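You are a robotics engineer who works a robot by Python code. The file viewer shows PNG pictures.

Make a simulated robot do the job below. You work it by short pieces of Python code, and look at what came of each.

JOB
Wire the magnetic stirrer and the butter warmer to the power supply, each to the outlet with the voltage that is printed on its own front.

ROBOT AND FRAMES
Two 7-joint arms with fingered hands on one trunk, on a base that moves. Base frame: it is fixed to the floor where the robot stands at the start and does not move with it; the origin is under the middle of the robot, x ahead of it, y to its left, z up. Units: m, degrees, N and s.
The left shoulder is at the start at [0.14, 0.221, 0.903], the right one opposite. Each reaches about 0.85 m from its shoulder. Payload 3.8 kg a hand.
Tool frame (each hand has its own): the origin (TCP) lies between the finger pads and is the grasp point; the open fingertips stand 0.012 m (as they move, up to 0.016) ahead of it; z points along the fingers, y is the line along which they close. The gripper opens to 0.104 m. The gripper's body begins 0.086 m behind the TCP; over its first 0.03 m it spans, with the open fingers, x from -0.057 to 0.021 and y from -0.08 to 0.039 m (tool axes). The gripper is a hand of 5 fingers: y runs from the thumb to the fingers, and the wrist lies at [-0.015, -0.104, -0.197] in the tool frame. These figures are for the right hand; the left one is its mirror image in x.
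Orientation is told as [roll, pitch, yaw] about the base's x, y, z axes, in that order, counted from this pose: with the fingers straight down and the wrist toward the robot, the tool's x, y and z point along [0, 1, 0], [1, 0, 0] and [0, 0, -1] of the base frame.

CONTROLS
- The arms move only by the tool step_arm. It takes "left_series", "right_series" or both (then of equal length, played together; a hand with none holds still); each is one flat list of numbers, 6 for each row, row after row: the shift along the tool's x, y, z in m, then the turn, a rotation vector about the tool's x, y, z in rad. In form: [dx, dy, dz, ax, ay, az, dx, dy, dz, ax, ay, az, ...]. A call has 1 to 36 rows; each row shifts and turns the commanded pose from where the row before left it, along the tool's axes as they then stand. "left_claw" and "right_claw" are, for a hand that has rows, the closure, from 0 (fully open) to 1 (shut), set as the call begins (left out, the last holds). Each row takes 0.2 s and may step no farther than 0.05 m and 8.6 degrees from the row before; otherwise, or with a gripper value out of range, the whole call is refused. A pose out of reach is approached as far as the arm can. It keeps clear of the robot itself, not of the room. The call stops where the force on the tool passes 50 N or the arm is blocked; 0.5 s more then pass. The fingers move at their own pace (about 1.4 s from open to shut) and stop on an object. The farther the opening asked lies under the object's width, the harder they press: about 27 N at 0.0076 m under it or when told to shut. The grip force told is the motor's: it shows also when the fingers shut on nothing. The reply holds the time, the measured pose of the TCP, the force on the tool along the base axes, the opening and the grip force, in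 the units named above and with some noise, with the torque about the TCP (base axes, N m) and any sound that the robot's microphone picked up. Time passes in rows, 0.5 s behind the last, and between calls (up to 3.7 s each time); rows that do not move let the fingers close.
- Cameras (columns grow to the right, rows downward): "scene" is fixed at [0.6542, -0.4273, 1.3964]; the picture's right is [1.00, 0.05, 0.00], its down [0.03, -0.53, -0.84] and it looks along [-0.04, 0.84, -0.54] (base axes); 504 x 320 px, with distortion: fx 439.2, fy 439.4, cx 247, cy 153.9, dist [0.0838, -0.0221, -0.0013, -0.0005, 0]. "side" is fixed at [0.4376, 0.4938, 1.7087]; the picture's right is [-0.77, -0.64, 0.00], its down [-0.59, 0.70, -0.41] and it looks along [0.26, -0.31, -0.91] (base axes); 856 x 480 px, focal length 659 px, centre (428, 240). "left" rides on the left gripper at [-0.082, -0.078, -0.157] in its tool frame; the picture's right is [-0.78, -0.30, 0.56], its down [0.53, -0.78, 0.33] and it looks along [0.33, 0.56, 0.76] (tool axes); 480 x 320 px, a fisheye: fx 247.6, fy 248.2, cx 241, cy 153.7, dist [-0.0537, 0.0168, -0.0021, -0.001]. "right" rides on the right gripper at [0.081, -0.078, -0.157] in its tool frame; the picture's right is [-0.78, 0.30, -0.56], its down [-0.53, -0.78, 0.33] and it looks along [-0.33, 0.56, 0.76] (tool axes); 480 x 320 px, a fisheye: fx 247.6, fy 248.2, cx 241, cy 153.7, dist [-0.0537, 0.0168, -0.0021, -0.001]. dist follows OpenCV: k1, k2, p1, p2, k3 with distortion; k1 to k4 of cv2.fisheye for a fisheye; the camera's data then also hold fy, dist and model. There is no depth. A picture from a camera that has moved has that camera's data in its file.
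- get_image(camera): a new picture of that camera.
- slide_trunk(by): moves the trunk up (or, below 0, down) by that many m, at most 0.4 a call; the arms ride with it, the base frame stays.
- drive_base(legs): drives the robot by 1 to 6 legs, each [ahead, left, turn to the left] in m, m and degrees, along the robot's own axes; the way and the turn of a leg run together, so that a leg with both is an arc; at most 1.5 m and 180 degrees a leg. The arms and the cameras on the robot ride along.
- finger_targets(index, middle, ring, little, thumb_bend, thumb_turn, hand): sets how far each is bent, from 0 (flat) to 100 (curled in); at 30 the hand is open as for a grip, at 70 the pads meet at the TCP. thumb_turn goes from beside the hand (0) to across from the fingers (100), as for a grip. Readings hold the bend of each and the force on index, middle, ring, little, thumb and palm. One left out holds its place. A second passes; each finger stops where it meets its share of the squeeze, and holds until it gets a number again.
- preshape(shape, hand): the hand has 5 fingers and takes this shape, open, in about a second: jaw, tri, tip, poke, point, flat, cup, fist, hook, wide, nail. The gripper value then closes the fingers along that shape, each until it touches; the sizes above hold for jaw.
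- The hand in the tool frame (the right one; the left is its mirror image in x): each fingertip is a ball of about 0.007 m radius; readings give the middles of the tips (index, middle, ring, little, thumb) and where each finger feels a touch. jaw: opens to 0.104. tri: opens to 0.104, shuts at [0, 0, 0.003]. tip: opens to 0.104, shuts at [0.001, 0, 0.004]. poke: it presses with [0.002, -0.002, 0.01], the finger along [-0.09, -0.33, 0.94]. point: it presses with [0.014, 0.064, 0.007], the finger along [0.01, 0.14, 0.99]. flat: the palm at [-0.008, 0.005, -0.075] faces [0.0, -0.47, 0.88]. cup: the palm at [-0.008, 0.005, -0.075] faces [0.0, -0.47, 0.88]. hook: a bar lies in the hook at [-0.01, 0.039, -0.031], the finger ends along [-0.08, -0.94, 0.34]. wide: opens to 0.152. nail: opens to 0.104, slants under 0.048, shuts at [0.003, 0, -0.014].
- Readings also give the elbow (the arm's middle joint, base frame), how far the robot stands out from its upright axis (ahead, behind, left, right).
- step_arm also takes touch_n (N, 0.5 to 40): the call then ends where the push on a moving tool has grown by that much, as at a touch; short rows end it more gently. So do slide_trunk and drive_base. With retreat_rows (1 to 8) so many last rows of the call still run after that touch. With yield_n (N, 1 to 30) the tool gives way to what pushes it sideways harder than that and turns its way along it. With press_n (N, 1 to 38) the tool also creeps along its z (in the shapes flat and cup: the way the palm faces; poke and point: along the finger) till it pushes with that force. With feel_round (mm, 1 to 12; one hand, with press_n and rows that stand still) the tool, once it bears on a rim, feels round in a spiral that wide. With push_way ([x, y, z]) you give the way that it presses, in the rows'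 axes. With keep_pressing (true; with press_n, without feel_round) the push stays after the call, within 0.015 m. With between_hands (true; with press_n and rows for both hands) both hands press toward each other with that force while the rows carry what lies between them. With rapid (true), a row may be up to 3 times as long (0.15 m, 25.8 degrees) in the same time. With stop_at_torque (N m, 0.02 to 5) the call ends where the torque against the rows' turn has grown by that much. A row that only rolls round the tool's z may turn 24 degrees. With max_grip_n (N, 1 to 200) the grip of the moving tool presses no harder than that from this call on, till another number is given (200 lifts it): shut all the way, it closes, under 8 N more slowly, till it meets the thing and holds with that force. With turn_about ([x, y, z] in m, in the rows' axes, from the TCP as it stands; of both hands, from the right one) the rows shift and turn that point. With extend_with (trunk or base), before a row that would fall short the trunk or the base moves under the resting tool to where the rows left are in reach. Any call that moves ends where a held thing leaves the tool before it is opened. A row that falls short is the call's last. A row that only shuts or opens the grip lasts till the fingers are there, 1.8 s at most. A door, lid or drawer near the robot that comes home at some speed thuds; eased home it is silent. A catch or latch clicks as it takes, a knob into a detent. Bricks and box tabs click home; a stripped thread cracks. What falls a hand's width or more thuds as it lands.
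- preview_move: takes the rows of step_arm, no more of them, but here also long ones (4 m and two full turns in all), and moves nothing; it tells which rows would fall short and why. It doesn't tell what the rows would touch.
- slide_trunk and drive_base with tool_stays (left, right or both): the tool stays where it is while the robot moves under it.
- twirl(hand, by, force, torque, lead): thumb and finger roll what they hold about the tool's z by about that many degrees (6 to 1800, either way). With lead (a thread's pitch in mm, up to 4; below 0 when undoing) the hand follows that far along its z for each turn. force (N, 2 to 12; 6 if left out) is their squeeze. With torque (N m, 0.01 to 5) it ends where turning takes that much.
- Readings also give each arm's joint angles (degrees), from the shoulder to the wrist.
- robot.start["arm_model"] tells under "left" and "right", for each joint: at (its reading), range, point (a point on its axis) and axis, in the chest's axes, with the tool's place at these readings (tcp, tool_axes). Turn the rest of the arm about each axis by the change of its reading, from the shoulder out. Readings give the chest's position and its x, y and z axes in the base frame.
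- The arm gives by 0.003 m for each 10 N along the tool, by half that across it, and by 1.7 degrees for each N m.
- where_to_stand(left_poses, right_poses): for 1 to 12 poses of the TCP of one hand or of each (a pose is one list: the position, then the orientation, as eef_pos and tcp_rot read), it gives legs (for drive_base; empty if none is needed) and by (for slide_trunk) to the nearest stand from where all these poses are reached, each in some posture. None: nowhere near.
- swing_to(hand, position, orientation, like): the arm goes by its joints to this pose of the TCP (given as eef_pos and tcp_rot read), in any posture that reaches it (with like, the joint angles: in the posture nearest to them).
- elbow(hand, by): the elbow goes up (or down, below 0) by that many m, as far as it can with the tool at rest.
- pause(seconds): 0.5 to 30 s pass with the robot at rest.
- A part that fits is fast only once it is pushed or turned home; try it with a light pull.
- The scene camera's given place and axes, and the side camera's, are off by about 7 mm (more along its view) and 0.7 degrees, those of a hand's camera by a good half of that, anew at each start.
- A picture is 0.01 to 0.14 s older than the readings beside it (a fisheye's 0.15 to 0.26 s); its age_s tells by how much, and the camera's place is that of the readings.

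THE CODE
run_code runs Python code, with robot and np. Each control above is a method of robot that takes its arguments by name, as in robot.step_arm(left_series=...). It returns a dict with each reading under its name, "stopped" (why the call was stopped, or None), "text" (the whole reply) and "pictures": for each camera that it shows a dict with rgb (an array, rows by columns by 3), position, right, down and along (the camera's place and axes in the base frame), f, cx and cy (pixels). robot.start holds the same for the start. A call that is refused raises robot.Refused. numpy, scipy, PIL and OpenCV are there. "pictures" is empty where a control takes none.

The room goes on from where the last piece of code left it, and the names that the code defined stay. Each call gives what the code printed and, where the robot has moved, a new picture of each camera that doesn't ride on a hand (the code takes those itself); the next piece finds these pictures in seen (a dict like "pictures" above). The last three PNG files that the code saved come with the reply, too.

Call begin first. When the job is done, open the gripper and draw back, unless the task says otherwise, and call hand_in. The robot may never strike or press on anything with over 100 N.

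Request:
begin()

```text
The code runs in /workdir/runs/start0.
clock: 0.0
left_eef_pos: [0.4599, 0.3795, 1.0611]
left_tcp_rot: [0.0, 0.0, 0.0]
left_wrist_force: [0.6, -0.2, 0.0]
left_torque: [0.03, -0.01, -0.03]
left_width: 0.1039
left_grasp_force: 0.1
left_shape: jaw
left_bend: [30.0, 30.0, 30.0, 30.0, 30.0, 97.0]
left_finger forces: [0.0, 0.0, 0.0, 0.1, 0.1, 0.1]
left_fingertips: [[-0.0061, 0.0575, 0.0028], [0.0107, 0.0592, 0.0042], [0.0277, 0.0606, -0.0001], [0.0432, 0.0569, -0.0191], [0.0002, -0.0594, 0.0023]]
left_joint angles: [154.6, 74.2, -64.5, 98.6, 94.1, -115.2, 25.3]
left_elbow: [0.2149, 0.4954, 0.9778]
right_eef_pos: [0.4296, -0.0037, 1.0952]
right_tcp_rot: [0.0, 0.1, 0.0]
right_wrist_force: [0.3, 0.1, 0.2]
right_torque: [0.0, 0.02, -0.01]
right_width: 0.1034
right_grasp_force: 0.0
right_shape: jaw
right_bend: [30.0, 30.0, 30.0, 30.0, 30.0, 97.0]
right_finger forces: [0.1, 0.0, 0.1, 0.0, 0.0, 0.0]
right_fingertips: [[0.0064, 0.0583, 0.0029], [-0.012, 0.0588, 0.0045], [-0.0285, 0.0585, 0.0003], [-0.0435, 0.0573, -0.019], [0.0, -0.0592, 0.0016]]
right_joint angles: [163.5, 20.1, -67.4, 91.1, -80.2, 115.2, -105.0]
right_elbow: [0.328, -0.2972, 1.1148]
trunk travel left (down, up): [-0.025, 0.431]
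robot x, y, heading: [-0.0003, -0.0023, 0.2]
stands out: [0.536, 0.38, 0.562, 0.368]
chest position: [0.1049, -0.0001, 0.9215]
chest axes: [[0.8861, 0.0, -0.4635], [0.0, 1.0, -0.0001], [0.4635, 0.0001, 0.8861]]
at 0 s; pictures: scene, side
```

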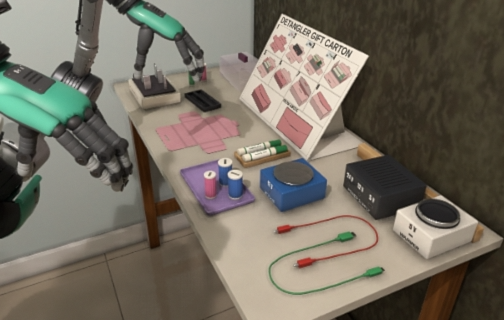

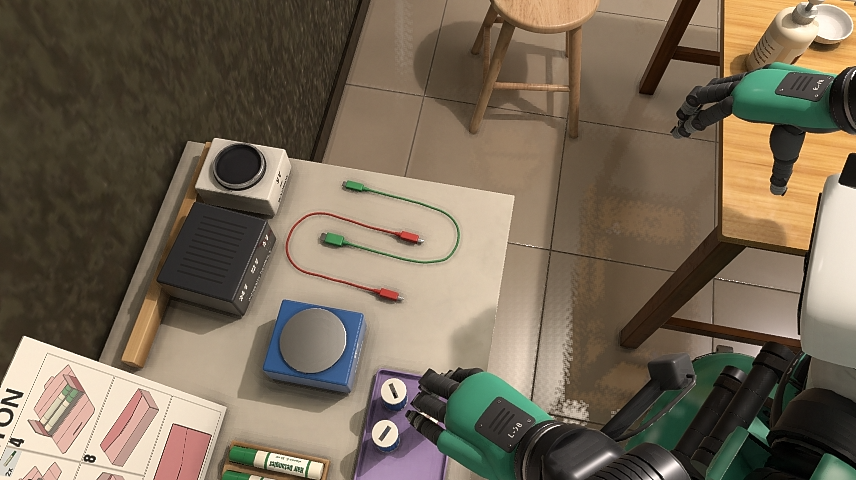

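```python
from PIL import Image
import cv2, json
print(robot.start.keys())
print(robot.start['arm_model'])
def show(p,name,scale=2,crop=None):
    im=Image.fromarray(np.asarray(p['rgb']).astype(np.uint8))
    if crop: im=im.crop(crop)
    im=im.resize((int(im.width*scale),int(im.height*scale)),Image.LANCZOS)
    im.save(name)
for k,p in robot.start['pictures'].items():
    print(k,{a:b for a,b in p.items() if a!='rgb'})
r=robot.get_image(camera='left'); print(r['text']); L=r['pictures']['left']
r=robot.get_image(camera='right'); R=r['pictures']['right']
print({a:b for a,b in R.items() if a!='rgb'})
show(L,'l.png');show(R,'r.png')
show(robot.start['pictures']['scene'],'s.png',4,(230,130,504,320))
```

```text
dict_keys(['stopped', 'text', 'clock', 'left_eef_pos', 'left_tcp_rot', 'left_wrist_force', 'left_torque', 'left_width', 'left_grasp_force', 'left_shape', 'left_bend', 'left_finger forces', 'left_fingertips', 'left_joint angles', 'left_elbow', 'right_eef_pos', 'right_tcp_rot', 'right_wrist_force', 'right_torque', 'right_width', 'right_grasp_force', 'right_shape', 'right_bend', 'right_finger forces', 'right_fingertips', 'right_joint angles', 'right_elbow', 'trunk travel left (down, up)', 'robot x, y, heading', 'stands out', 'chest position', 'chest axes', 'pictures', 'arm_model'])
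{'left': {'at': [154.62, 74.16, -64.55, 98.55, 94.06, -115.17, 25.31], 'range': [[-66.0, 170.0], [-23.0, 147.0], [-147.0, 147.0], [2.0, 144.0], [-164.0, 164.0], [-115.0, 115.0], [-172.0, 172.0]], 'point': [[0.0396, 0.152, 0.0001], [0.0396, 0.221, 0.0001], [0.0498, 0.3053, 0.0218], [0.0732, 0.4946, 0.1009], [0.073, 0.4811, 0.2091], [0.0656, 0.3948, 0.4146], [0.1153, 0.3948, 0.391]], 'axis': [[0.0, -1.0, -0.0001], [-0.9036, -0.0001, 0.4283], [-0.1168, -0.962, -0.2467], [0.993, -0.1172, -0.0131], [0.0335, 0.3869, -0.9215], [-0.1832, -0.904, -0.3862], [-0.9035, 0.0, 0.4287]], 'slides': [False, False, False, False, False, False, False], 'tcp': [0.2495, 0.3798, 0.2882], 'tool_axes': [[-0.0001, 1.0, 0.0], [0.8861, 0.0001, 0.4636], [0.4636, 0.0, -0.8861]]}, 'right': {'at': [163.46, 20.06, -67.44, 91.13, -80.22, 115.16, -105.04], 'range': [[-66.0, 170.0], [-23.0, 147.0], [-147.0, 147.0], [2.0, 144.0], [-164.0, 164.0], [-115.0, 115.0], [-172.0, 172.0]], 'point': [[0.0396, -0.1522, 0.0001], [0.0396, -0.2212, 0.0001], [0.063, -0.2513, 0.079], [0.1094, -0.2957, 0.2753], [0.0874, -0.2136, 0.3436], [0.0243, -0.0187, 0.4317], [0.074, -0.0187, 0.4081]], 'axis': [[0.0, -1.0, -0.0001], [0.9587, 0.0001, -0.2844], [0.2671, -0.3431, 0.9005], [-0.9228, -0.3604, 0.1364], [-0.283, 0.874, 0.3949], [-0.4146, 0.2599, -0.8721], [0.9032, 0.0, -0.4293]], 'slides': [False, False, False, False, False, False, False], 'tcp': [0.2082, -0.0037, 0.3052], 'tool_axes': [[0.0002, 1.0, 0.0003], [0.8864, -0.0003, 0.4629], [0.4629, 0.0002, -0.8864]]}}
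scene {'position': array([ 0.6542, -0.4273,  1.3964]), 'right': array([0.9988, 0.049 , 0.    ]), 'down': array([ 0.0262, -0.5343, -0.8449]), 'along': array([-0.0414,  0.8438, -0.535 ]), 'f': 439.2, 'cx': 247.0, 'cy': 153.9, 'fy': 439.4, 'dist': array([ 0.0838, -0.0221, -0.0013, -0.0005,  0.    ]), 'model': 'radial', 'age_s': 0.041}
right {'position': array([0.353 , 0.0779, 1.2524]), 'right': array([ 0.2964, -0.7758,  0.5571]), 'down': array([-0.7777, -0.5346, -0.3307]), 'along': array([ 0.5544, -0.3353, -0.7618]), 'f': 247.6, 'cx': 241.0, 'cy': 153.7, 'fy': 248.2, 'dist': array([-0.0537,  0.0168, -0.0021, -0.001 ]), 'model': 'fisheye', 'age_s': 0.203}
left {'position': array([0.3806, 0.2985, 1.2184]), 'right': array([-0.296 , -0.7758, -0.5572]), 'down': array([-0.7771,  0.5348, -0.3318]), 'along': array([ 0.5554,  0.3348, -0.7612]), 'f': 247.6, 'cx': 241.0, 'cy': 153.7, 'fy': 248.2, 'dist': array([-0.0537,  0.0168, -0.0021, -0.001 ]), 'model': 'fisheye', 'age_s': 0.188}
side {'position': array([0.4376, 0.4938, 1.7087]), 'right': array([-0.7669, -0.6418,  0.    ]), 'down': array([-0.5855,  0.6996, -0.4095]), 'along': array([ 0.2628, -0.3141, -0.9123]), 'f': 659.4, 'cx': 428.0, 'cy': 240.0, 'age_s': 0.022}
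taken
{'position': array([0.353 , 0.0779, 1.2524]), 'right': array([ 0.2964, -0.7758,  0.5571]), 'down': array([-0.7777, -0.5346, -0.3307]), 'along': array([ 0.5544, -0.3353, -0.7618]), 'f': 247.6, 'cx': 241.0, 'cy': 153.7, 'fy': 248.2, 'dist': array([-0.0537,  0.0168, -0.0021, -0.001 ]), 'model': 'fisheye', 'age_s': 0.203}
at 0 s; pictures: l.png, r.png, s.png
```

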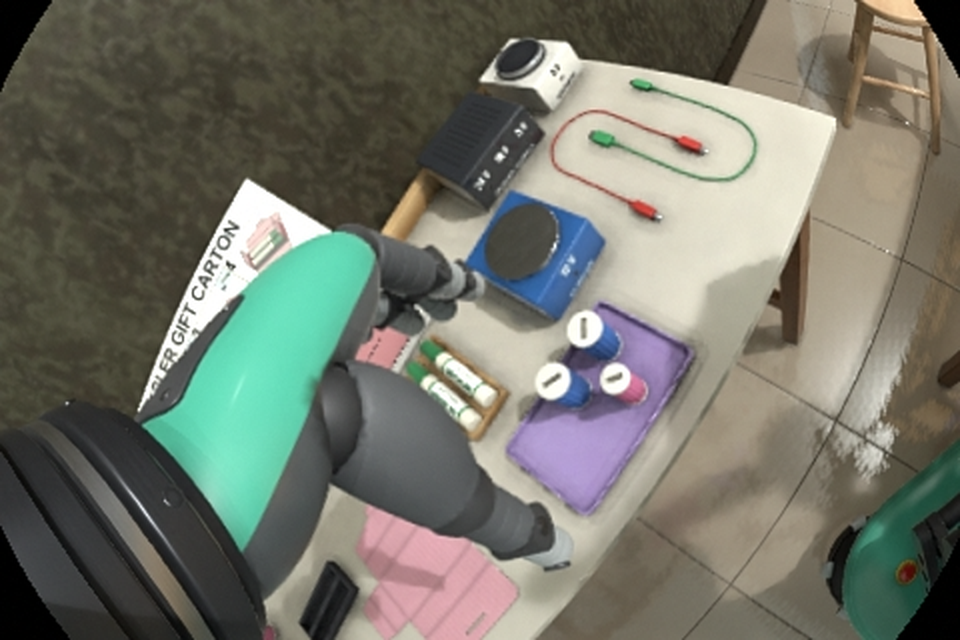

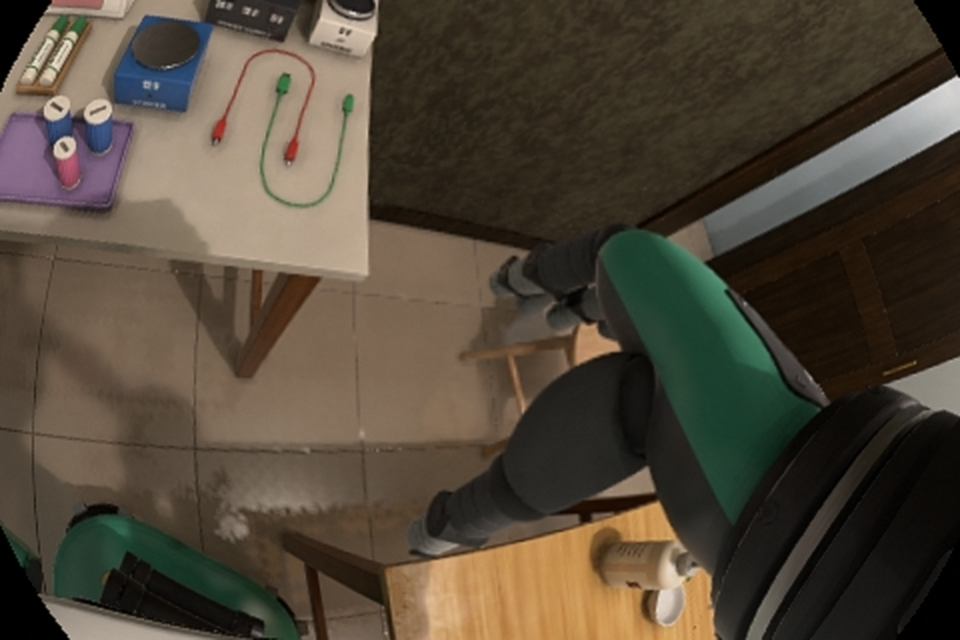

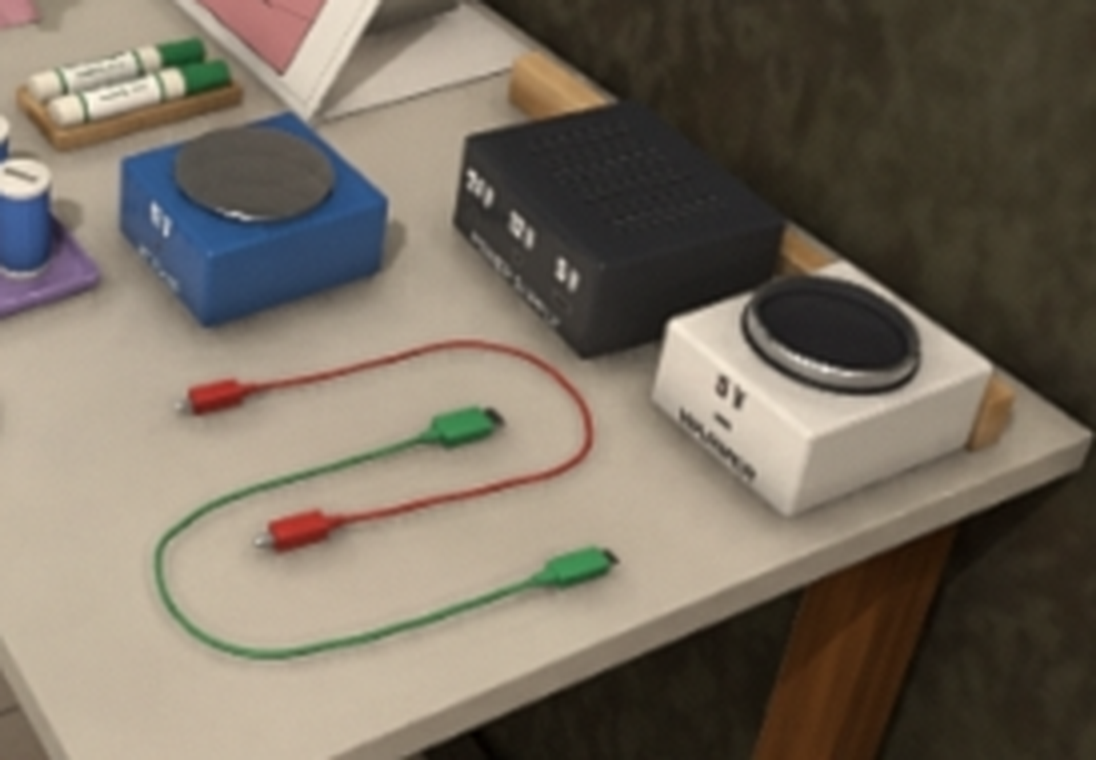

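```python
from scipy.spatial.transform import Rotation as Rot
np.set_printoptions(precision=4,suppress=True)
def ray(p,uv):
    u,v=uv
    f=p['f'];fy=p.get('fy',f)
    K=np.array([[f,0,p['cx']],[0,fy,p['cy']],[0,0,1.]])
    pt=np.array([[[u,v]]],float)
    m=p.get('model')
    if m=='fisheye': x,y=cv2.fisheye.undistortPoints(pt,K,np.array(p['dist'],float))[0,0]
    elif m=='radial': x,y=cv2.undistortPoints(pt,K,np.array(p['dist'],float))[0,0]
    else: x,y=(u-p['cx'])/f,(v-p['cy'])/fy
    d=x*np.array(p['right'])+y*np.array(p['down'])+np.array(p['along'])
    return np.array(p['position']),d/np.linalg.norm(d)
def proj(p,X):
    X=np.atleast_2d(np.array(X,float))-np.array(p['position'])
    c=np.stack([X@p['right'],X@p['down'],X@p['along']],1)
    f=p['f'];fy=p.get('fy',f); m=p.get('model')
    if m=='fisheye':
        r=np.hypot(c[:,0],c[:,1])+1e-12; th=np.arctan2(r,c[:,2]); k=p['dist']
        td=th*(1+k[0]*th**2+k[1]*th**4+k[2]*th**6+k[3]*th**8)
        x=td*c[:,0]/r;y=td*c[:,1]/r
    else:
        x=c[:,0]/c[:,2];y=c[:,1]/c[:,2]
        if m=='radial':
            k1,k2,p1,p2,k3=p['dist'];r2=x*x+y*y;s=1+k1*r2+k2*r2**2+k3*r2**3
            x,y=x*s+2*p1*x*y+p2*(r2+2*x*x),y*s+p1*(r2+2*y*y)+2*p2*x*y
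    return np.stack([f*x+p['cx'],fy*y+p['cy']],1)
def tri(*obs):
    A=np.zeros((3,3));b=np.zeros(3)
    rs=[ray(p,uv) for p,uv in obs]
    for o,d in rs:
        M=np.eye(3)-np.outer(d,d);A+=M;b+=M@o
    X=np.linalg.solve(A,b)
    return X,[round(float(np.linalg.norm(np.cross(X-o,d))),4) for o,d in rs]
def onz(p,uv,z):
    o,d=ray(p,uv);return o+d*(z-o[2])/d[2]
S0=robot.start['pictures']['scene'];D0=robot.start['pictures']['side'];L0=L;R0=R
pts={'redA':[(284,229),(389,294),(323,105),(110,65)],
'redB':[(304.5,262.5),(409,237),(345,72),(146,75)],
'grnA':[(346,236.5),(333,239),(301,69),(142,42)],
'grnB':[(375,271.5),(354,186),(321,42.5),(174,51)]}
for k,v in pts.items():
    print(k,tri(*zip([S0,D0,L0,R0],v)))
print('corner',tri((D0,(514,196)),(L0,(418,60)),(R0,(183.5,136.5))))
print('corner2',tri((D0,(188,141)),(S0,(503,238))))
show(D0,'d.png',3,(110,120,520,420))
```

```text
redA (array([0.698 , 0.273 , 0.7653]), [0.002, 0.0025, 0.0038, 0.0057])
redB (array([0.736 , 0.1818, 0.7657]), [0.0015, 0.0024, 0.0019, 0.0048])
grnA (array([0.8263, 0.2605, 0.7626]), [0.0021, 0.0022, 0.0022, 0.0054])
grnB (array([0.8659, 0.1698, 0.7628]), [0.0009, 0.0019, 0.0025, 0.0044])
corner (array([0.6553, 0.0147, 0.7573]), [0.0012, 0.0029, 0.0037])
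corner2 (array([1.1442, 0.2858, 0.7556]), [0.0008, 0.0008])
at 0 s; pictures: d.png
```

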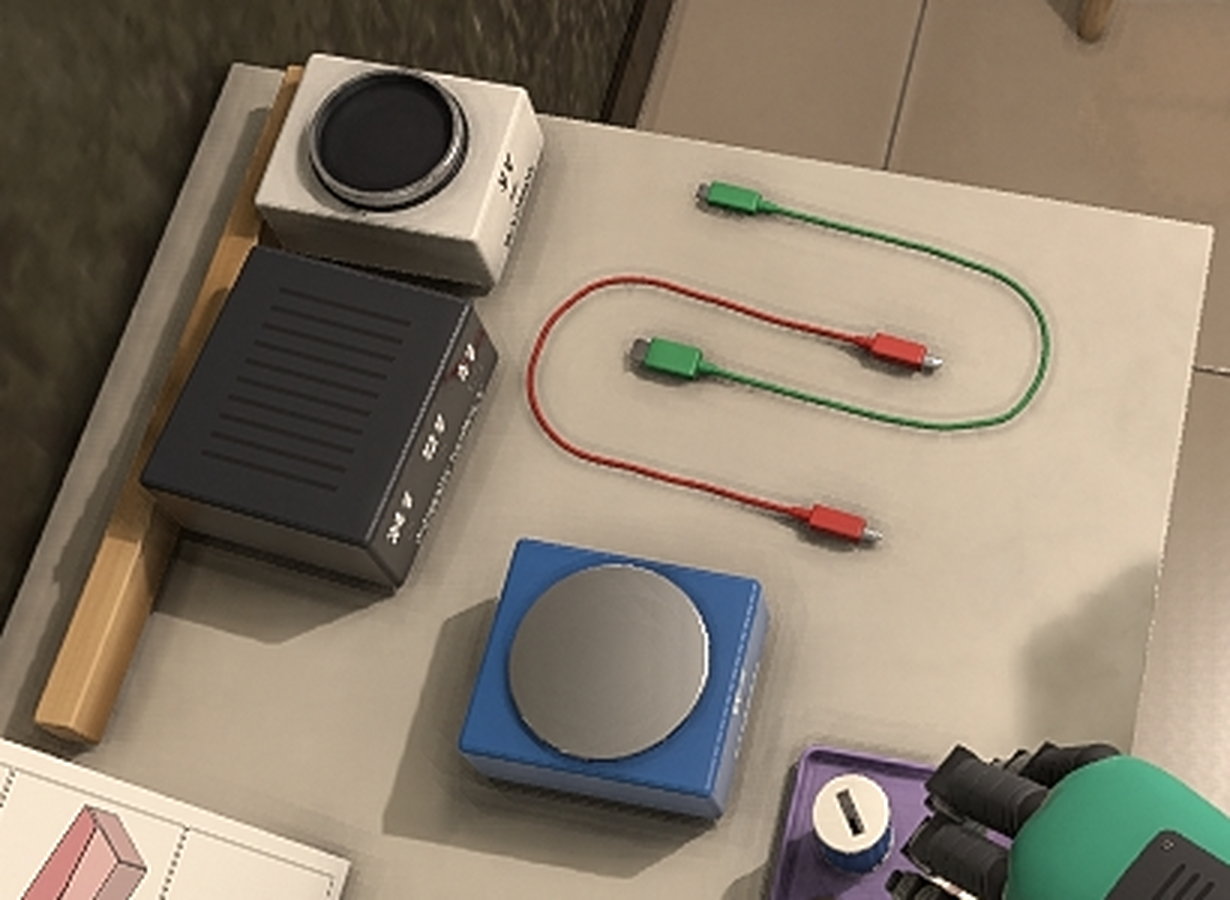

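```python
TH=np.radians(29.0);O=np.array([0.6553,0.0147,0]);ZT=0.757
U=np.array([np.cos(TH),np.sin(TH),0]);V=np.array([-np.sin(TH),np.cos(TH),0]);Z=np.array([0,0,1.])
def T2B(t): return O+t[0]*U+t[1]*V+t[2]*Z
def B2T(b): b=np.array(b)-O; return np.array([b@U,b@V,b[2]])
def topdown(p,name,z=ZT,ur=(-0.05,0.62),vr=(-0.05,0.75),res=0.00075,grid=0.05):
    us=np.arange(ur[1],ur[0],-res);vs=np.arange(vr[1],vr[0],-res)
    UU,VV=np.meshgrid(us,vs,indexing='ij')
    X=O+UU[...,None]*U+VV[...,None]*V+z*Z
    uv=proj(p,X.reshape(-1,3)).reshape(*UU.shape,2).astype(np.float32)
    im=cv2.remap(np.ascontiguousarray(p['rgb']).astype(np.uint8),uv[...,0],uv[...,1],cv2.INTER_CUBIC)
    if grid:
        ov=im.copy()
        for u in np.arange(np.ceil(ur[0]/grid),ur[1]/grid)*grid:
            y=int(round((ur[1]-u)/res));cv2.line(ov,(0,y),(im.shape[1],y),(255,255,0),1);cv2.putText(im,'%.3f'%u,(2,y-2),0,0.4,(255,255,0))
        for v in np.arange(np.ceil(vr[0]/grid),vr[1]/grid)*grid:
            x=int(round((vr[1]-v)/res));cv2.line(ov,(x,0),(x,im.shape[0]),(255,255,0),1);cv2.putText(im,'%.3f'%v,(x+2,12),0,0.4,(255,255,0))
        im=cv2.addWeighted(im,0.75,ov,0.25,0)
    Image.fromarray(im).save(name);return im
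topdown(D0,'td.png');
def d3(x,y): return (110+x/3-0.33,120+y/3-0.33)
def s4(x,y): return (230+x/4-0.375,130+y/4-0.375)
c={'ps_fl_top':(d3(368,543),s4(466,138)),'ps_fr_top':(d3(474,303),s4(600,263)),'ps_br_top':(d3(254,248),s4(786,218)),'ps_bl_top':(d3(140,485),s4(632,100)),
'w_fl_top':(d3(475,238),s4(668,323)),'w_fr_top':(d3(523,88),s4(808,436)),'w_br_top':(d3(313,55),s4(992,366)),
's_fl_top':(d3(708,795),s4(122,157)),'s_fr_top':(d3(760,580),s4(207,258)),'s_br_top':(d3(520,540),s4(387,197)),'s_bl_top':(d3(459,748),s4(293,113))}
for k,(a,b) in c.items():
    X,e=tri((D0,a),(S0,b));print(k,B2T(X),e)
for k,v in pts.items():
    print(k,B2T(tri(*zip([S0,D0,L0,R0],v))[0]))
print(B2T([0,0,0]))
```

```text
ps_fl_top [0.3698 0.2798 0.8262] [0.0, 0.0]
ps_fr_top [0.3566 0.1506 0.8288] [0.0006, 0.0006]
ps_br_top [0.4748 0.1408 0.8262] [0.0007, 0.0007]
ps_bl_top [0.4862 0.272  0.8242] [0.0001, 0.0001]
w_fl_top [0.3702 0.11   0.8147] [0.0009, 0.0009]
w_fr_top [0.3712 0.019  0.8143] [0.0009, 0.0009]
w_br_top [0.4886 0.0187 0.8128] [0.0004, 0.0004]
s_fl_top [0.1867 0.3625 0.8171] [0.0005, 0.0005]
s_fr_top [0.186  0.2595 0.8147] [0.0008, 0.0008]
s_br_top [0.3031 0.2619 0.8164] [0.0002, 0.0002]
s_bl_top [0.304  0.3625 0.8141] [0.0008, 0.0008]
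redA [0.1626 0.2052 0.7653]
redB [0.1516 0.107  0.7657]
grnA [0.2687 0.1321 0.7626]
grnB [0.2594 0.0335 0.7628]
[-0.5803  0.3048  0.    ]
at 0 s; pictures: td.png
```

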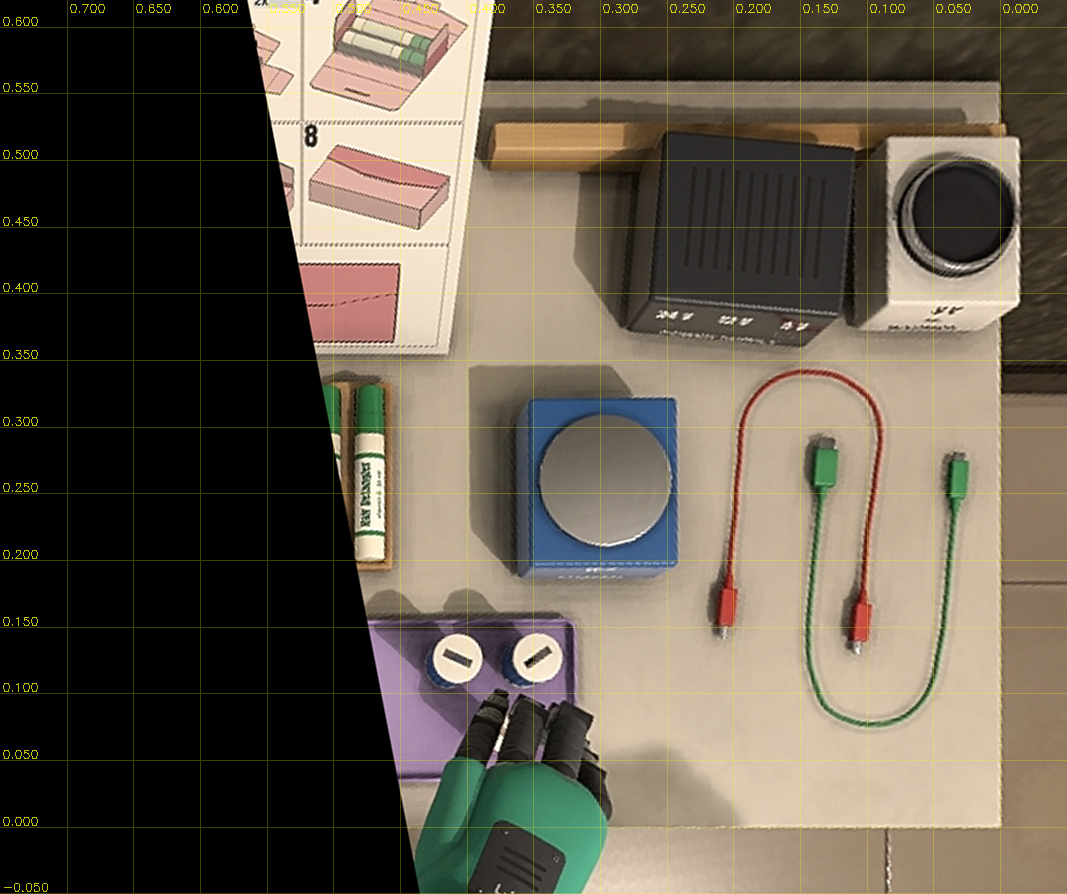

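```python
print('wood corner',tri((D0,(721,238)),(R0,(193,283))))
print('wood leg foot',onz(D0,(625,343),0),onz(R0,(143,270),0))
print('wood edge',onz(D0,(722,5),0.75))
print('stool feet',[onz(D0,q,0) for q in [(473,131),(573,136)]])
print('table leg foot',B2T(onz(R0,(122,187),0)),B2T(onz(L0,(397,169),0)))
print('base front',onz(R0,(45,255),0.3),onz(D0,(715,352),0.3))
R0M=np.array([[0,1,0],[1,0,0],[0,0,-1.]]).T
def rpy2R(r): return Rot.from_euler('xyz',r,degrees=True).as_matrix()@R0M
def R2rpy(R): return Rot.from_matrix(R@R0M.T).as_euler('xyz',degrees=True)
rp=[list(T2B([0.345,0.215,0.79]))+[0,0,29-95], list(T2B([0.16,0.205,0.765]))+[0,0,29+90],list(T2B([0.35,0.065,0.79]))+[0,0,29-90],list(T2B([0.17,0.31,0.79]))+[0,0,29-90]]
r=robot.where_to_stand(right_poses=rp);print(r['text'])
```

```text
wood corner (array([ 0.3614, -0.1451,  0.7454]), [0.0051, 0.0051])
wood leg foot [ 0.3365 -0.2003  0.    ] [ 0.3403 -0.2018  0.    ]
wood edge [ 0.5996 -0.569   0.75  ]
stool feet [array([ 1.0592, -0.4642,  0.    ]), array([ 0.8135, -0.6462,  0.    ])]
table leg foot [0.043  0.0466 0.    ] [0.0401 0.0617 0.    ]
base front [0.1968 0.2266 0.3   ] [ 0.1931 -0.1871  0.3   ]
legs: [[0.225, 0.225, 0.0], [0.0, 0.0, 30.0]]
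by: 0.0
at 0 s; pictures: scene, side
```

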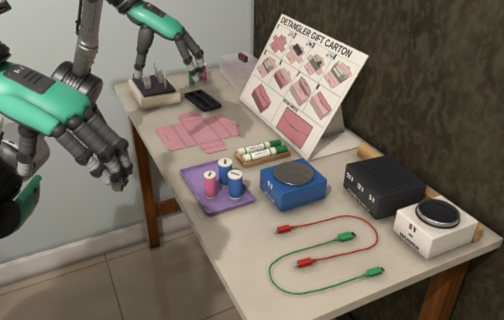

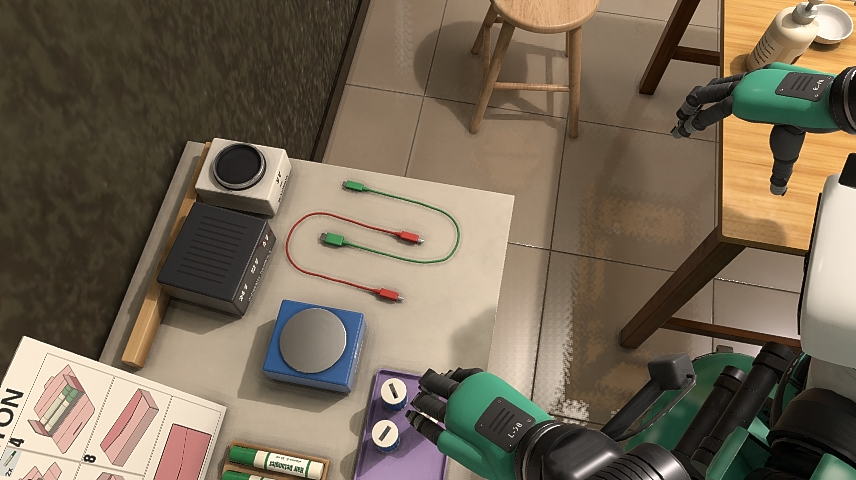

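```python
ST={}
def upd(r):
    for k,v in r.items():
        if k not in('pictures','text'): ST[k]=v
    return r
def brief(r,h=None):
    upd(r)
    s='t=%s stop=%s'%(r.get('clock'),r.get('stopped'))
    for a in (['left','right'] if h is None else [h]):
        if a+'_eef_pos' in r:
            s+='\n %s T=%s rot=%s F=%s w=%s g=%s q=%s'%(a,B2T(r[a+'_eef_pos']),r[a+'_tcp_rot'],r[a+'_wrist_force'],r[a+'_width'],r[a+'_grasp_force'],r[a+'_joint angles'])
    print(s)
r=robot.slide_trunk(by=0.15);print(r['text'])
r=robot.drive_base(legs=[[0.2,0.215,0.0],[0,0,29.0]]);print(r['text']);upd(r)
```

```text
clock: 2.4
left_eef_pos: [0.4619, 0.3798, 1.2097]
left_tcp_rot: [-0.2, 0.3, 0.0]
left_wrist_force: [0.5, -0.8, 0.1]
left_torque: [0.05, -0.01, 0.0]
left_width: 0.1039
left_grasp_force: 0.1
left_shape: jaw
left_bend: [30.0, 30.0, 30.0, 30.0, 30.0, 97.0]
left_finger forces: [0.0, 0.0, 0.0, 0.0, 0.0, 0.0]
left_fingertips: [[-0.0061, 0.0575, 0.0028], [0.0107, 0.0592, 0.0042], [0.0277, 0.0606, -0.0001], [0.0432, 0.0569, -0.0191], [0.0002, -0.0594, 0.0023]]
left_joint angles: [108.0, 65.3, -37.1, 95.3, 79.0, -115.0, 21.8]
left_elbow: [0.2019, 0.4784, 1.1285]
right_eef_pos: [0.4326, -0.0036, 1.2429]
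right_tcp_rot: [0.0, 0.3, 0.1]
right_wrist_force: [1.0, -0.2, 0.3]
right_torque: [-0.01, 0.01, 0.0]
right_width: 0.1034
right_grasp_force: 0.0
right_shape: jaw
right_bend: [30.0, 30.0, 30.0, 30.0, 30.0, 97.0]
right_finger forces: [0.0, 0.0, 0.0, 0.1, 0.0, 0.0]
right_fingertips: [[0.0064, 0.0583, 0.0029], [-0.012, 0.0588, 0.0045], [-0.0285, 0.0585, 0.0003], [-0.0435, 0.0573, -0.019], [0.0, -0.0592, 0.0016]]
right_joint angles: [138.5, 20.1, -68.7, 89.9, -90.3, 111.2, -110.4]
right_elbow: [0.29, -0.2964, 1.2684]
trunk travel left (down, up): [-0.175, 0.281]
robot x, y, heading: [-0.0001, -0.0023, 0.2]
stands out: [0.538, 0.38, 0.551, 0.368]
chest position: [0.0316, 0.0004, 1.0965]
chest axes: [[0.9778, -0.0001, -0.2094], [0.0001, 1.0, -0.0002], [0.2094, 0.0001, 0.9778]]
clock: 6.3
left_eef_pos: [0.4271, 0.7683, 1.2112]
left_tcp_rot: [-0.1, 0.1, 28.3]
left_wrist_force: [-0.2, 0.2, 0.4]
left_torque: [0.02, -0.01, -0.02]
left_width: 0.1039
left_grasp_force: 0.0
left_shape: jaw
left_bend: [30.0, 30.0, 30.0, 30.0, 30.0, 97.0]
left_finger forces: [0.0, 0.0, 0.1, 0.1, 0.1, 0.0]
left_fingertips: [[-0.0061, 0.0575, 0.0028], [0.0107, 0.0592, 0.0042], [0.0277, 0.0606, -0.0001], [0.0432, 0.0569, -0.0191], [0.0002, -0.0594, 0.0023]]
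left_joint angles: [108.1, 65.3, -37.0, 95.4, 78.9, -114.9, 21.8]
left_elbow: [0.1561, 0.7352, 1.1299]
right_eef_pos: [0.5837, 0.418, 1.2448]
right_tcp_rot: [-0.1, 0.1, 28.4]
right_wrist_force: [-0.7, 0.5, 0.5]
right_torque: [0.01, 0.0, 0.0]
right_width: 0.1034
right_grasp_force: 0.1
right_shape: jaw
right_bend: [30.0, 30.0, 30.0, 30.0, 30.0, 97.0]
right_finger forces: [0.0, 0.1, 0.0, 0.0, 0.0, 0.0]
right_fingertips: [[0.0064, 0.0583, 0.0029], [-0.012, 0.0588, 0.0045], [-0.0285, 0.0585, 0.0003], [-0.0435, 0.0573, -0.019], [0.0, -0.0592, 0.0016]]
right_joint angles: [138.6, 20.1, -68.7, 89.9, -90.3, 111.3, -110.4]
right_elbow: [0.5976, 0.0952, 1.2661]
trunk travel left (down, up): [-0.174, 0.283]
robot x, y, heading: [0.2019, 0.2183, 28.3]
stands out: [0.536, 0.372, 0.551, 0.368]
chest position: [0.2289, 0.2311, 1.0971]
chest axes: [[0.8607, 0.4646, -0.2083], [-0.475, 0.88, 0.0003], [0.1835, 0.0987, 0.9781]]
at 6 s; pictures: scene, side
```

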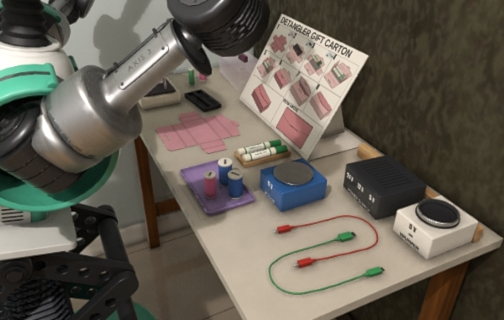

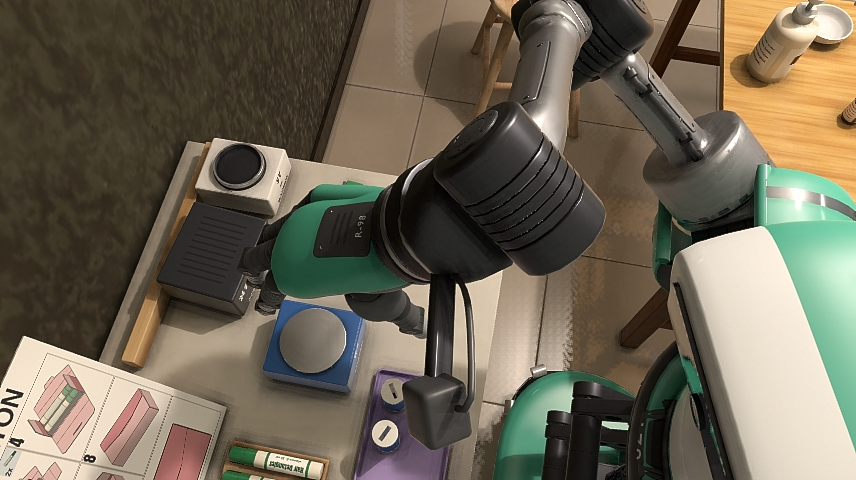

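```python
from scipy.optimize import least_squares
AM=robot.start['arm_model']
def fk(h,q,st=None,full=False):
    st=st or ST
    m=AM[h];R=np.eye(3);t=np.zeros(3);P=[]
    for i in range(7):
        a=np.array(m['axis'][i]);a=a/np.linalg.norm(a);p=np.array(m['point'][i])
        P.append(R@p+t)
        Ri=Rot.from_rotvec(a*np.radians(q[i]-m['at'][i])).as_matrix()
        t=R@(p-Ri@p)+t;R=R@Ri
    C=np.array(st['chest axes']).T;c=np.array(st['chest position'])
    pos=C@(R@np.array(m['tcp'])+t)+c;RR=C@R@np.array(m['tool_axes']).T
    if full: return pos,RR,np.array(P)@C.T+c
    return pos,RR
for h in('left','right'):
    p,Rr=fk(h,ST[h+'_joint angles']);print(p,R2rpy(Rr))
def ik(h,pos,R,q0,st=None,w=0.0005):
    rg=np.array(AM[h]['range']);q0=np.clip(np.array(q0,float),rg[:,0]+2.1,rg[:,1]-2.1)
    def f(q):
        p,RR=fk(h,q,st)
        return np.r_[(p-pos)*10,Rot.from_matrix(RR@R.T).as_rotvec()*2,w*(q-q0)/10]
    s=least_squares(f,q0,bounds=(rg[:,0]+2,rg[:,1]-2),max_nfev=60,x_scale=30)
    return s.x,np.linalg.norm(s.fun[:3])/10,np.degrees(np.linalg.norm(s.fun[3:6])/2)
def pose(h): return np.array(ST[h+'_eef_pos']),rpy2R(ST[h+'_tcp_rot'])
for sh in['tip','tri','nail','poke','jaw']:
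    r=robot.preshape(shape=sh,hand='right');upd(r);print(sh,r['right_fingertips'],r['right_bend'],r['right_width'])
    if sh in('tip','tri'):
        r=robot.step_arm(right_series=[0]*6,right_claw=0.88);upd(r);print(' shut',r['right_fingertips'],r['right_bend'],r['right_width'])
        a=robot.get_image(camera='right')['pictures']['right'];b=robot.get_image(camera='side')['pictures']['side']
        Image.fromarray(np.hstack([a['rgb'],b['rgb'][100:420,150:630]])).resize((1536,512),Image.LANCZOS).save(sh+'.png')
```

```text
[0.4262 0.7686 1.2108] [-0.0639 -0.0867 28.3037]
[0.583  0.417  1.2442] [-0.1074  0.1793 28.3898]
tip [[0.0007, 0.058, 0.003], [-0.0087, -0.0039, -0.0449], [-0.0248, -0.0073, -0.0516], [-0.0372, -0.0092, -0.0561], [0.0, -0.0592, 0.0016]] [31.0, 92.0, 93.0, 92.0, 30.0, 97.0] 0.1032
 shut [[-0.0005, 0.0134, 0.0046], [-0.009, -0.0033, -0.0464], [-0.0252, -0.0077, -0.0554], [-0.0365, -0.0089, -0.0624], [-0.0001, -0.0152, 0.0029]] [64.0, 93.0, 95.0, 96.0, 67.0, 100.0] 0.0085
tri [[0.008, 0.0564, 0.0029], [-0.009, 0.051, 0.0036], [-0.0252, -0.0077, -0.0554], [-0.036, -0.0079, -0.0614], [-0.0002, -0.0575, 0.0026]] [32.0, 36.0, 95.0, 96.0, 34.0, 98.0] 0.0915
 shut [[0.0085, 0.0134, 0.0038], [-0.009, 0.0129, 0.0033], [-0.0252, -0.0077, -0.0554], [-0.0363, -0.0078, -0.0608], [-0.0003, -0.0137, 0.0027]] [65.0, 66.0, 95.0, 96.0, 64.0, 100.0] 0.0148
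nail [[0.0007, 0.0594, 0.0015], [-0.009, -0.0032, -0.0449], [-0.0252, -0.0077, -0.0554], [-0.0363, -0.0078, -0.0608], [-0.0004, -0.0587, 0.0015]] [30.0, 92.0, 95.0, 96.0, 33.0, 98.0] 0.0992
poke [[0.0026, 0.0036, 0.0038], [-0.0092, -0.0048, -0.0435], [-0.025, -0.0069, -0.0525], [-0.038, -0.0091, -0.0548], [0.0108, -0.0009, -0.0368]] [68.0, 90.0, 93.0, 92.0, 100.0, 93.0] 0.0002
jaw [[0.0043, 0.0551, 0.0036], [-0.0111, 0.0514, 0.0043], [-0.0268, 0.0505, 0.002], [-0.0432, 0.0484, -0.0149], [0.0001, -0.0549, 0.0032]] [33.0, 36.0, 36.0, 41.0, 35.0, 98.0] 0.0917
at 16 s; pictures: scene, side, tip.png, tri.png
```

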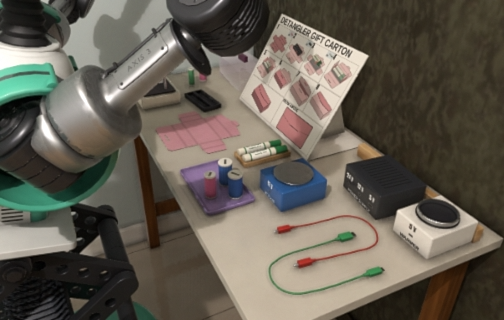

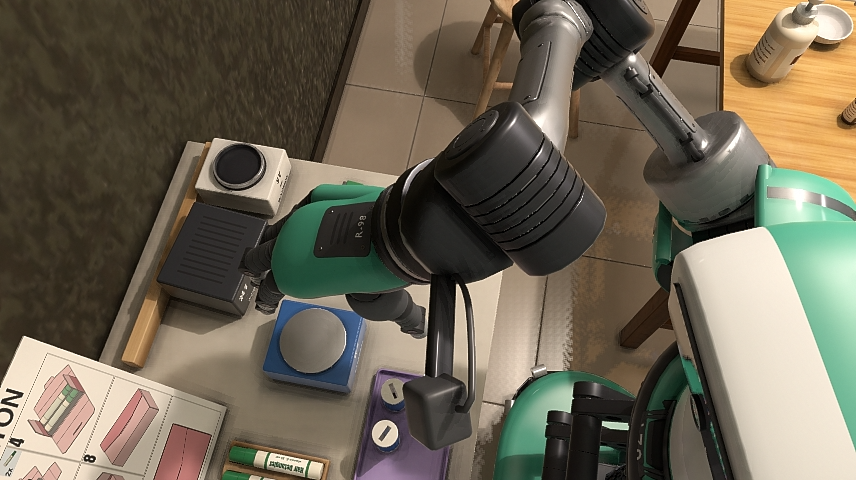

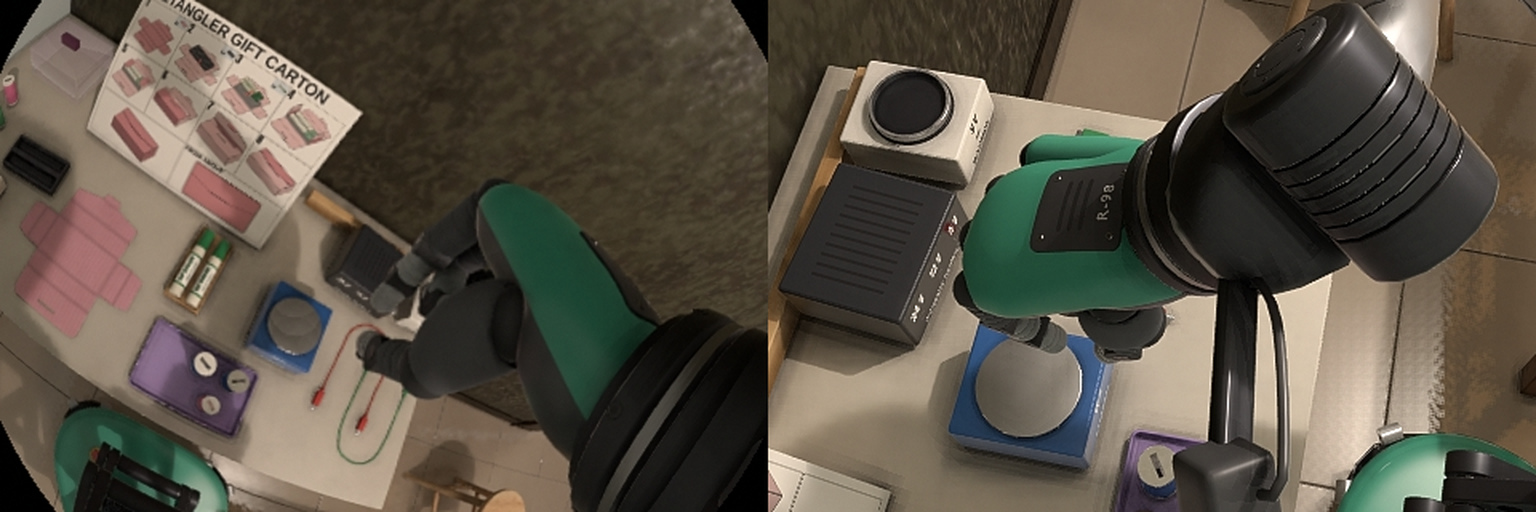

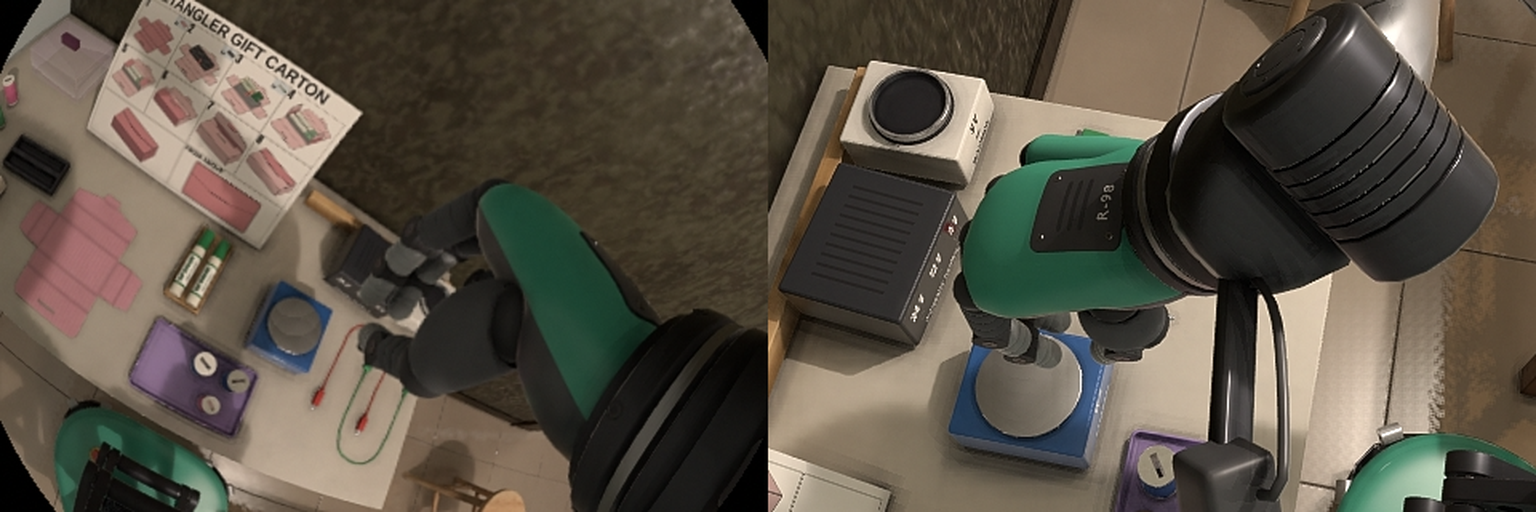

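```python
print('sign top',B2T(tri((D0,(23,337)),(S0,(367,60)))[0]),'bot',B2T(tri((D0,(227,407)),(S0,(309,160)))[0]))
print('spool1',B2T(tri((D0,(394,391)),(S0,(235,175)))[0]),'spool2',B2T(tri((D0,(386,434)),(S0,(225,162)))[0]),'pink',B2T(tri((L0,(308,189)),(S0,(209.5,175)))[0]))
BOX={'table':([0,0,0.70],[0.56,1.4,0.757]),'ps':([0.357,0.14,0.757],[0.487,0.28,0.828]),'warm':([0.37,0.018,0.757],[0.49,0.11,0.826]),
'stir':([0.186,0.259,0.757],[0.305,0.363,0.824]),'spools':([0.05,0.335,0.757],[0.135,0.44,0.825]),'tray':([0.035,0.315,0.757],[0.157,0.53,0.772]),
'sign1':([0.35,0.40,0.757],[0.56,0.75,0.86]),'sign2':([0.39,0.40,0.757],[0.56,0.75,0.94]),'sign3':([0.42,0.40,0.757],[0.56,0.75,1.06]),'wall':([0.58,-2,0],[1,2,3]),'pens':([0.19,0.45,0.757],[0.335,0.53,0.785])}
HS=[((0,0,-0.005),0.010),((-0.015,-0.044,-0.117),0.04),((-0.015,-0.014,-0.077),0.04),((-0.015,0.012,-0.045),0.033),((0.0,-0.032,-0.05),0.022),((0.087,-0.087,-0.17),0.032),((0.04,-0.08,-0.165),0.02),((-0.015,-0.075,-0.158),0.045),((-0.015,-0.104,-0.197),0.068)]
def spheres(h,p,R,el=None):
    out=[]
    for c,r in HS:
        c=np.array(c,float)
        if h=='left': c[0]*=-1
        out.append((p+R@c,r))
    if el is not None:
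        w=out[-1][0]
        for s in(0.3,0.55,0.8): out.append((w+(el-w)*s,0.045))
        out.append((el,0.07))
    return out
def clear(h,p,R,el=None,skip=0):
    best=(9,None,None)
    for i,(c,r) in enumerate(spheres(h,p,R,el)):
        if i<skip: continue
        t=B2T(c)
        for k,(a,b) in BOX.items():
            d=np.linalg.norm(np.maximum(np.maximum(np.array(a)-t,t-np.array(b)),0))-r
            if d<best[0]: best=(round(d,4),k,i)
    return best
def TR(roll,pitch,yaw):  # orientation in table axes
    return rpy2R([roll,pitch,yaw+29.0])
def mkrows(p0,R0,wps,ds=0.03,da=7.0):
    rows=[];P=[]
    p,R=p0.copy(),R0.copy()
    for p1,R1 in wps:
        rv=Rot.from_matrix(R.T@R1).as_rotvec()
        n=max(1,int(np.ceil(max(np.linalg.norm(p1-p)/ds,np.degrees(np.linalg.norm(rv))/da))))
        dp=(p1-p)/n
        for i in range(n):
            rows.append(np.r_[R.T@dp,rv/n]);p=p+dp;R=R@Rot.from_rotvec(rv/n).as_matrix();P.append((p.copy(),R.copy()))
    return np.array(rows),P
CMD={}
def plan(h,wps,ds=0.03,da=7.0,skip=0,prev=True):
    p0,R0=pose(h)
    rows,P=mkrows(p0,R0,wps,ds,da)
    q=np.array(ST[h+'_joint angles']);worst=(9,);we=0
    for p,R in P:
        q,e,ea=ik(h,p,R,q);we=max(we,e+ea*0.002)
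        c=clear(h,p,R,fk(h,q,full=True)[2][3],skip)
        if c[0]<worst[0]: worst=c
    print('rows',len(rows),'clear',worst,'ikerr',round(we,4),'q',np.round(q))
    if prev:
        r2,_=mkrows(p0,R0,wps,max(ds,0.05),max(da,12))
        print(robot.preview_move(**{h+'_series':r2[:36].ravel().tolist()})['text'][:900])
    return rows
def run(h,rows,**kw):
    rows=np.array(rows).reshape(-1,6)
    for i in range(0,len(rows),36):
        r=robot.step_arm(**{h+'_series':rows[i:i+36].ravel().tolist()},**kw);upd(r)
        if r['stopped']: break
    brief(r,h);return r
def go(h,wps,ds=0.03,da=7.0,**kw):
    p0,R0=pose(h);rows,_=mkrows(p0,R0,wps,ds,da);return run(h,rows,**kw)
def camoff(h): return np.array([0.081 if h=='right' else -0.082,-0.078,-0.157])
def campose(h,cT,R): return T2B(cT)-R@camoff(h),R
def pic(c):
    return robot.get_image(camera=c)['pictures'][c]
Rv=TR(0,-58,0)
pv=campose('right',[0.19,0.19,0.90],Rv);print(B2T(pv[0]))
rows=plan('right',[(pv[0]+[0,0,0.15],Rv),pv])
```

```text
sign top [0.5086 0.4155 1.0115] bot [0.356  0.4135 0.7619]
spool1 [0.1205 0.3594 0.8221] spool2 [0.1196 0.4158 0.8242] pink [0.0656 0.3805 0.8247]
[0.3645 0.109  0.883 ]
rows 19 clear (np.float64(0.0504), 'warm', 0) ikerr 0.0149 q [  18.   25.   -1.  103. -162.   13. -170.]
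right hand would fall short: row 8, 9, 10, 11, 12 (row 8: joint 5 at its end (1 is at the shoulder); short by 0.032 m and 5.0 degrees; another posture of the arm reaches the last pose; with extend_with the robot looks for a place from which the rows are in reach)
right fingertips at the last pose, as now bent (base frame): [[0.948, 0.308, 0.932], [0.956, 0.293, 0.932], [0.962, 0.278, 0.935], [0.954, 0.255, 0.942], [0.894, 0.271, 0.832]]
at 18 s; pictures: scene, side
```

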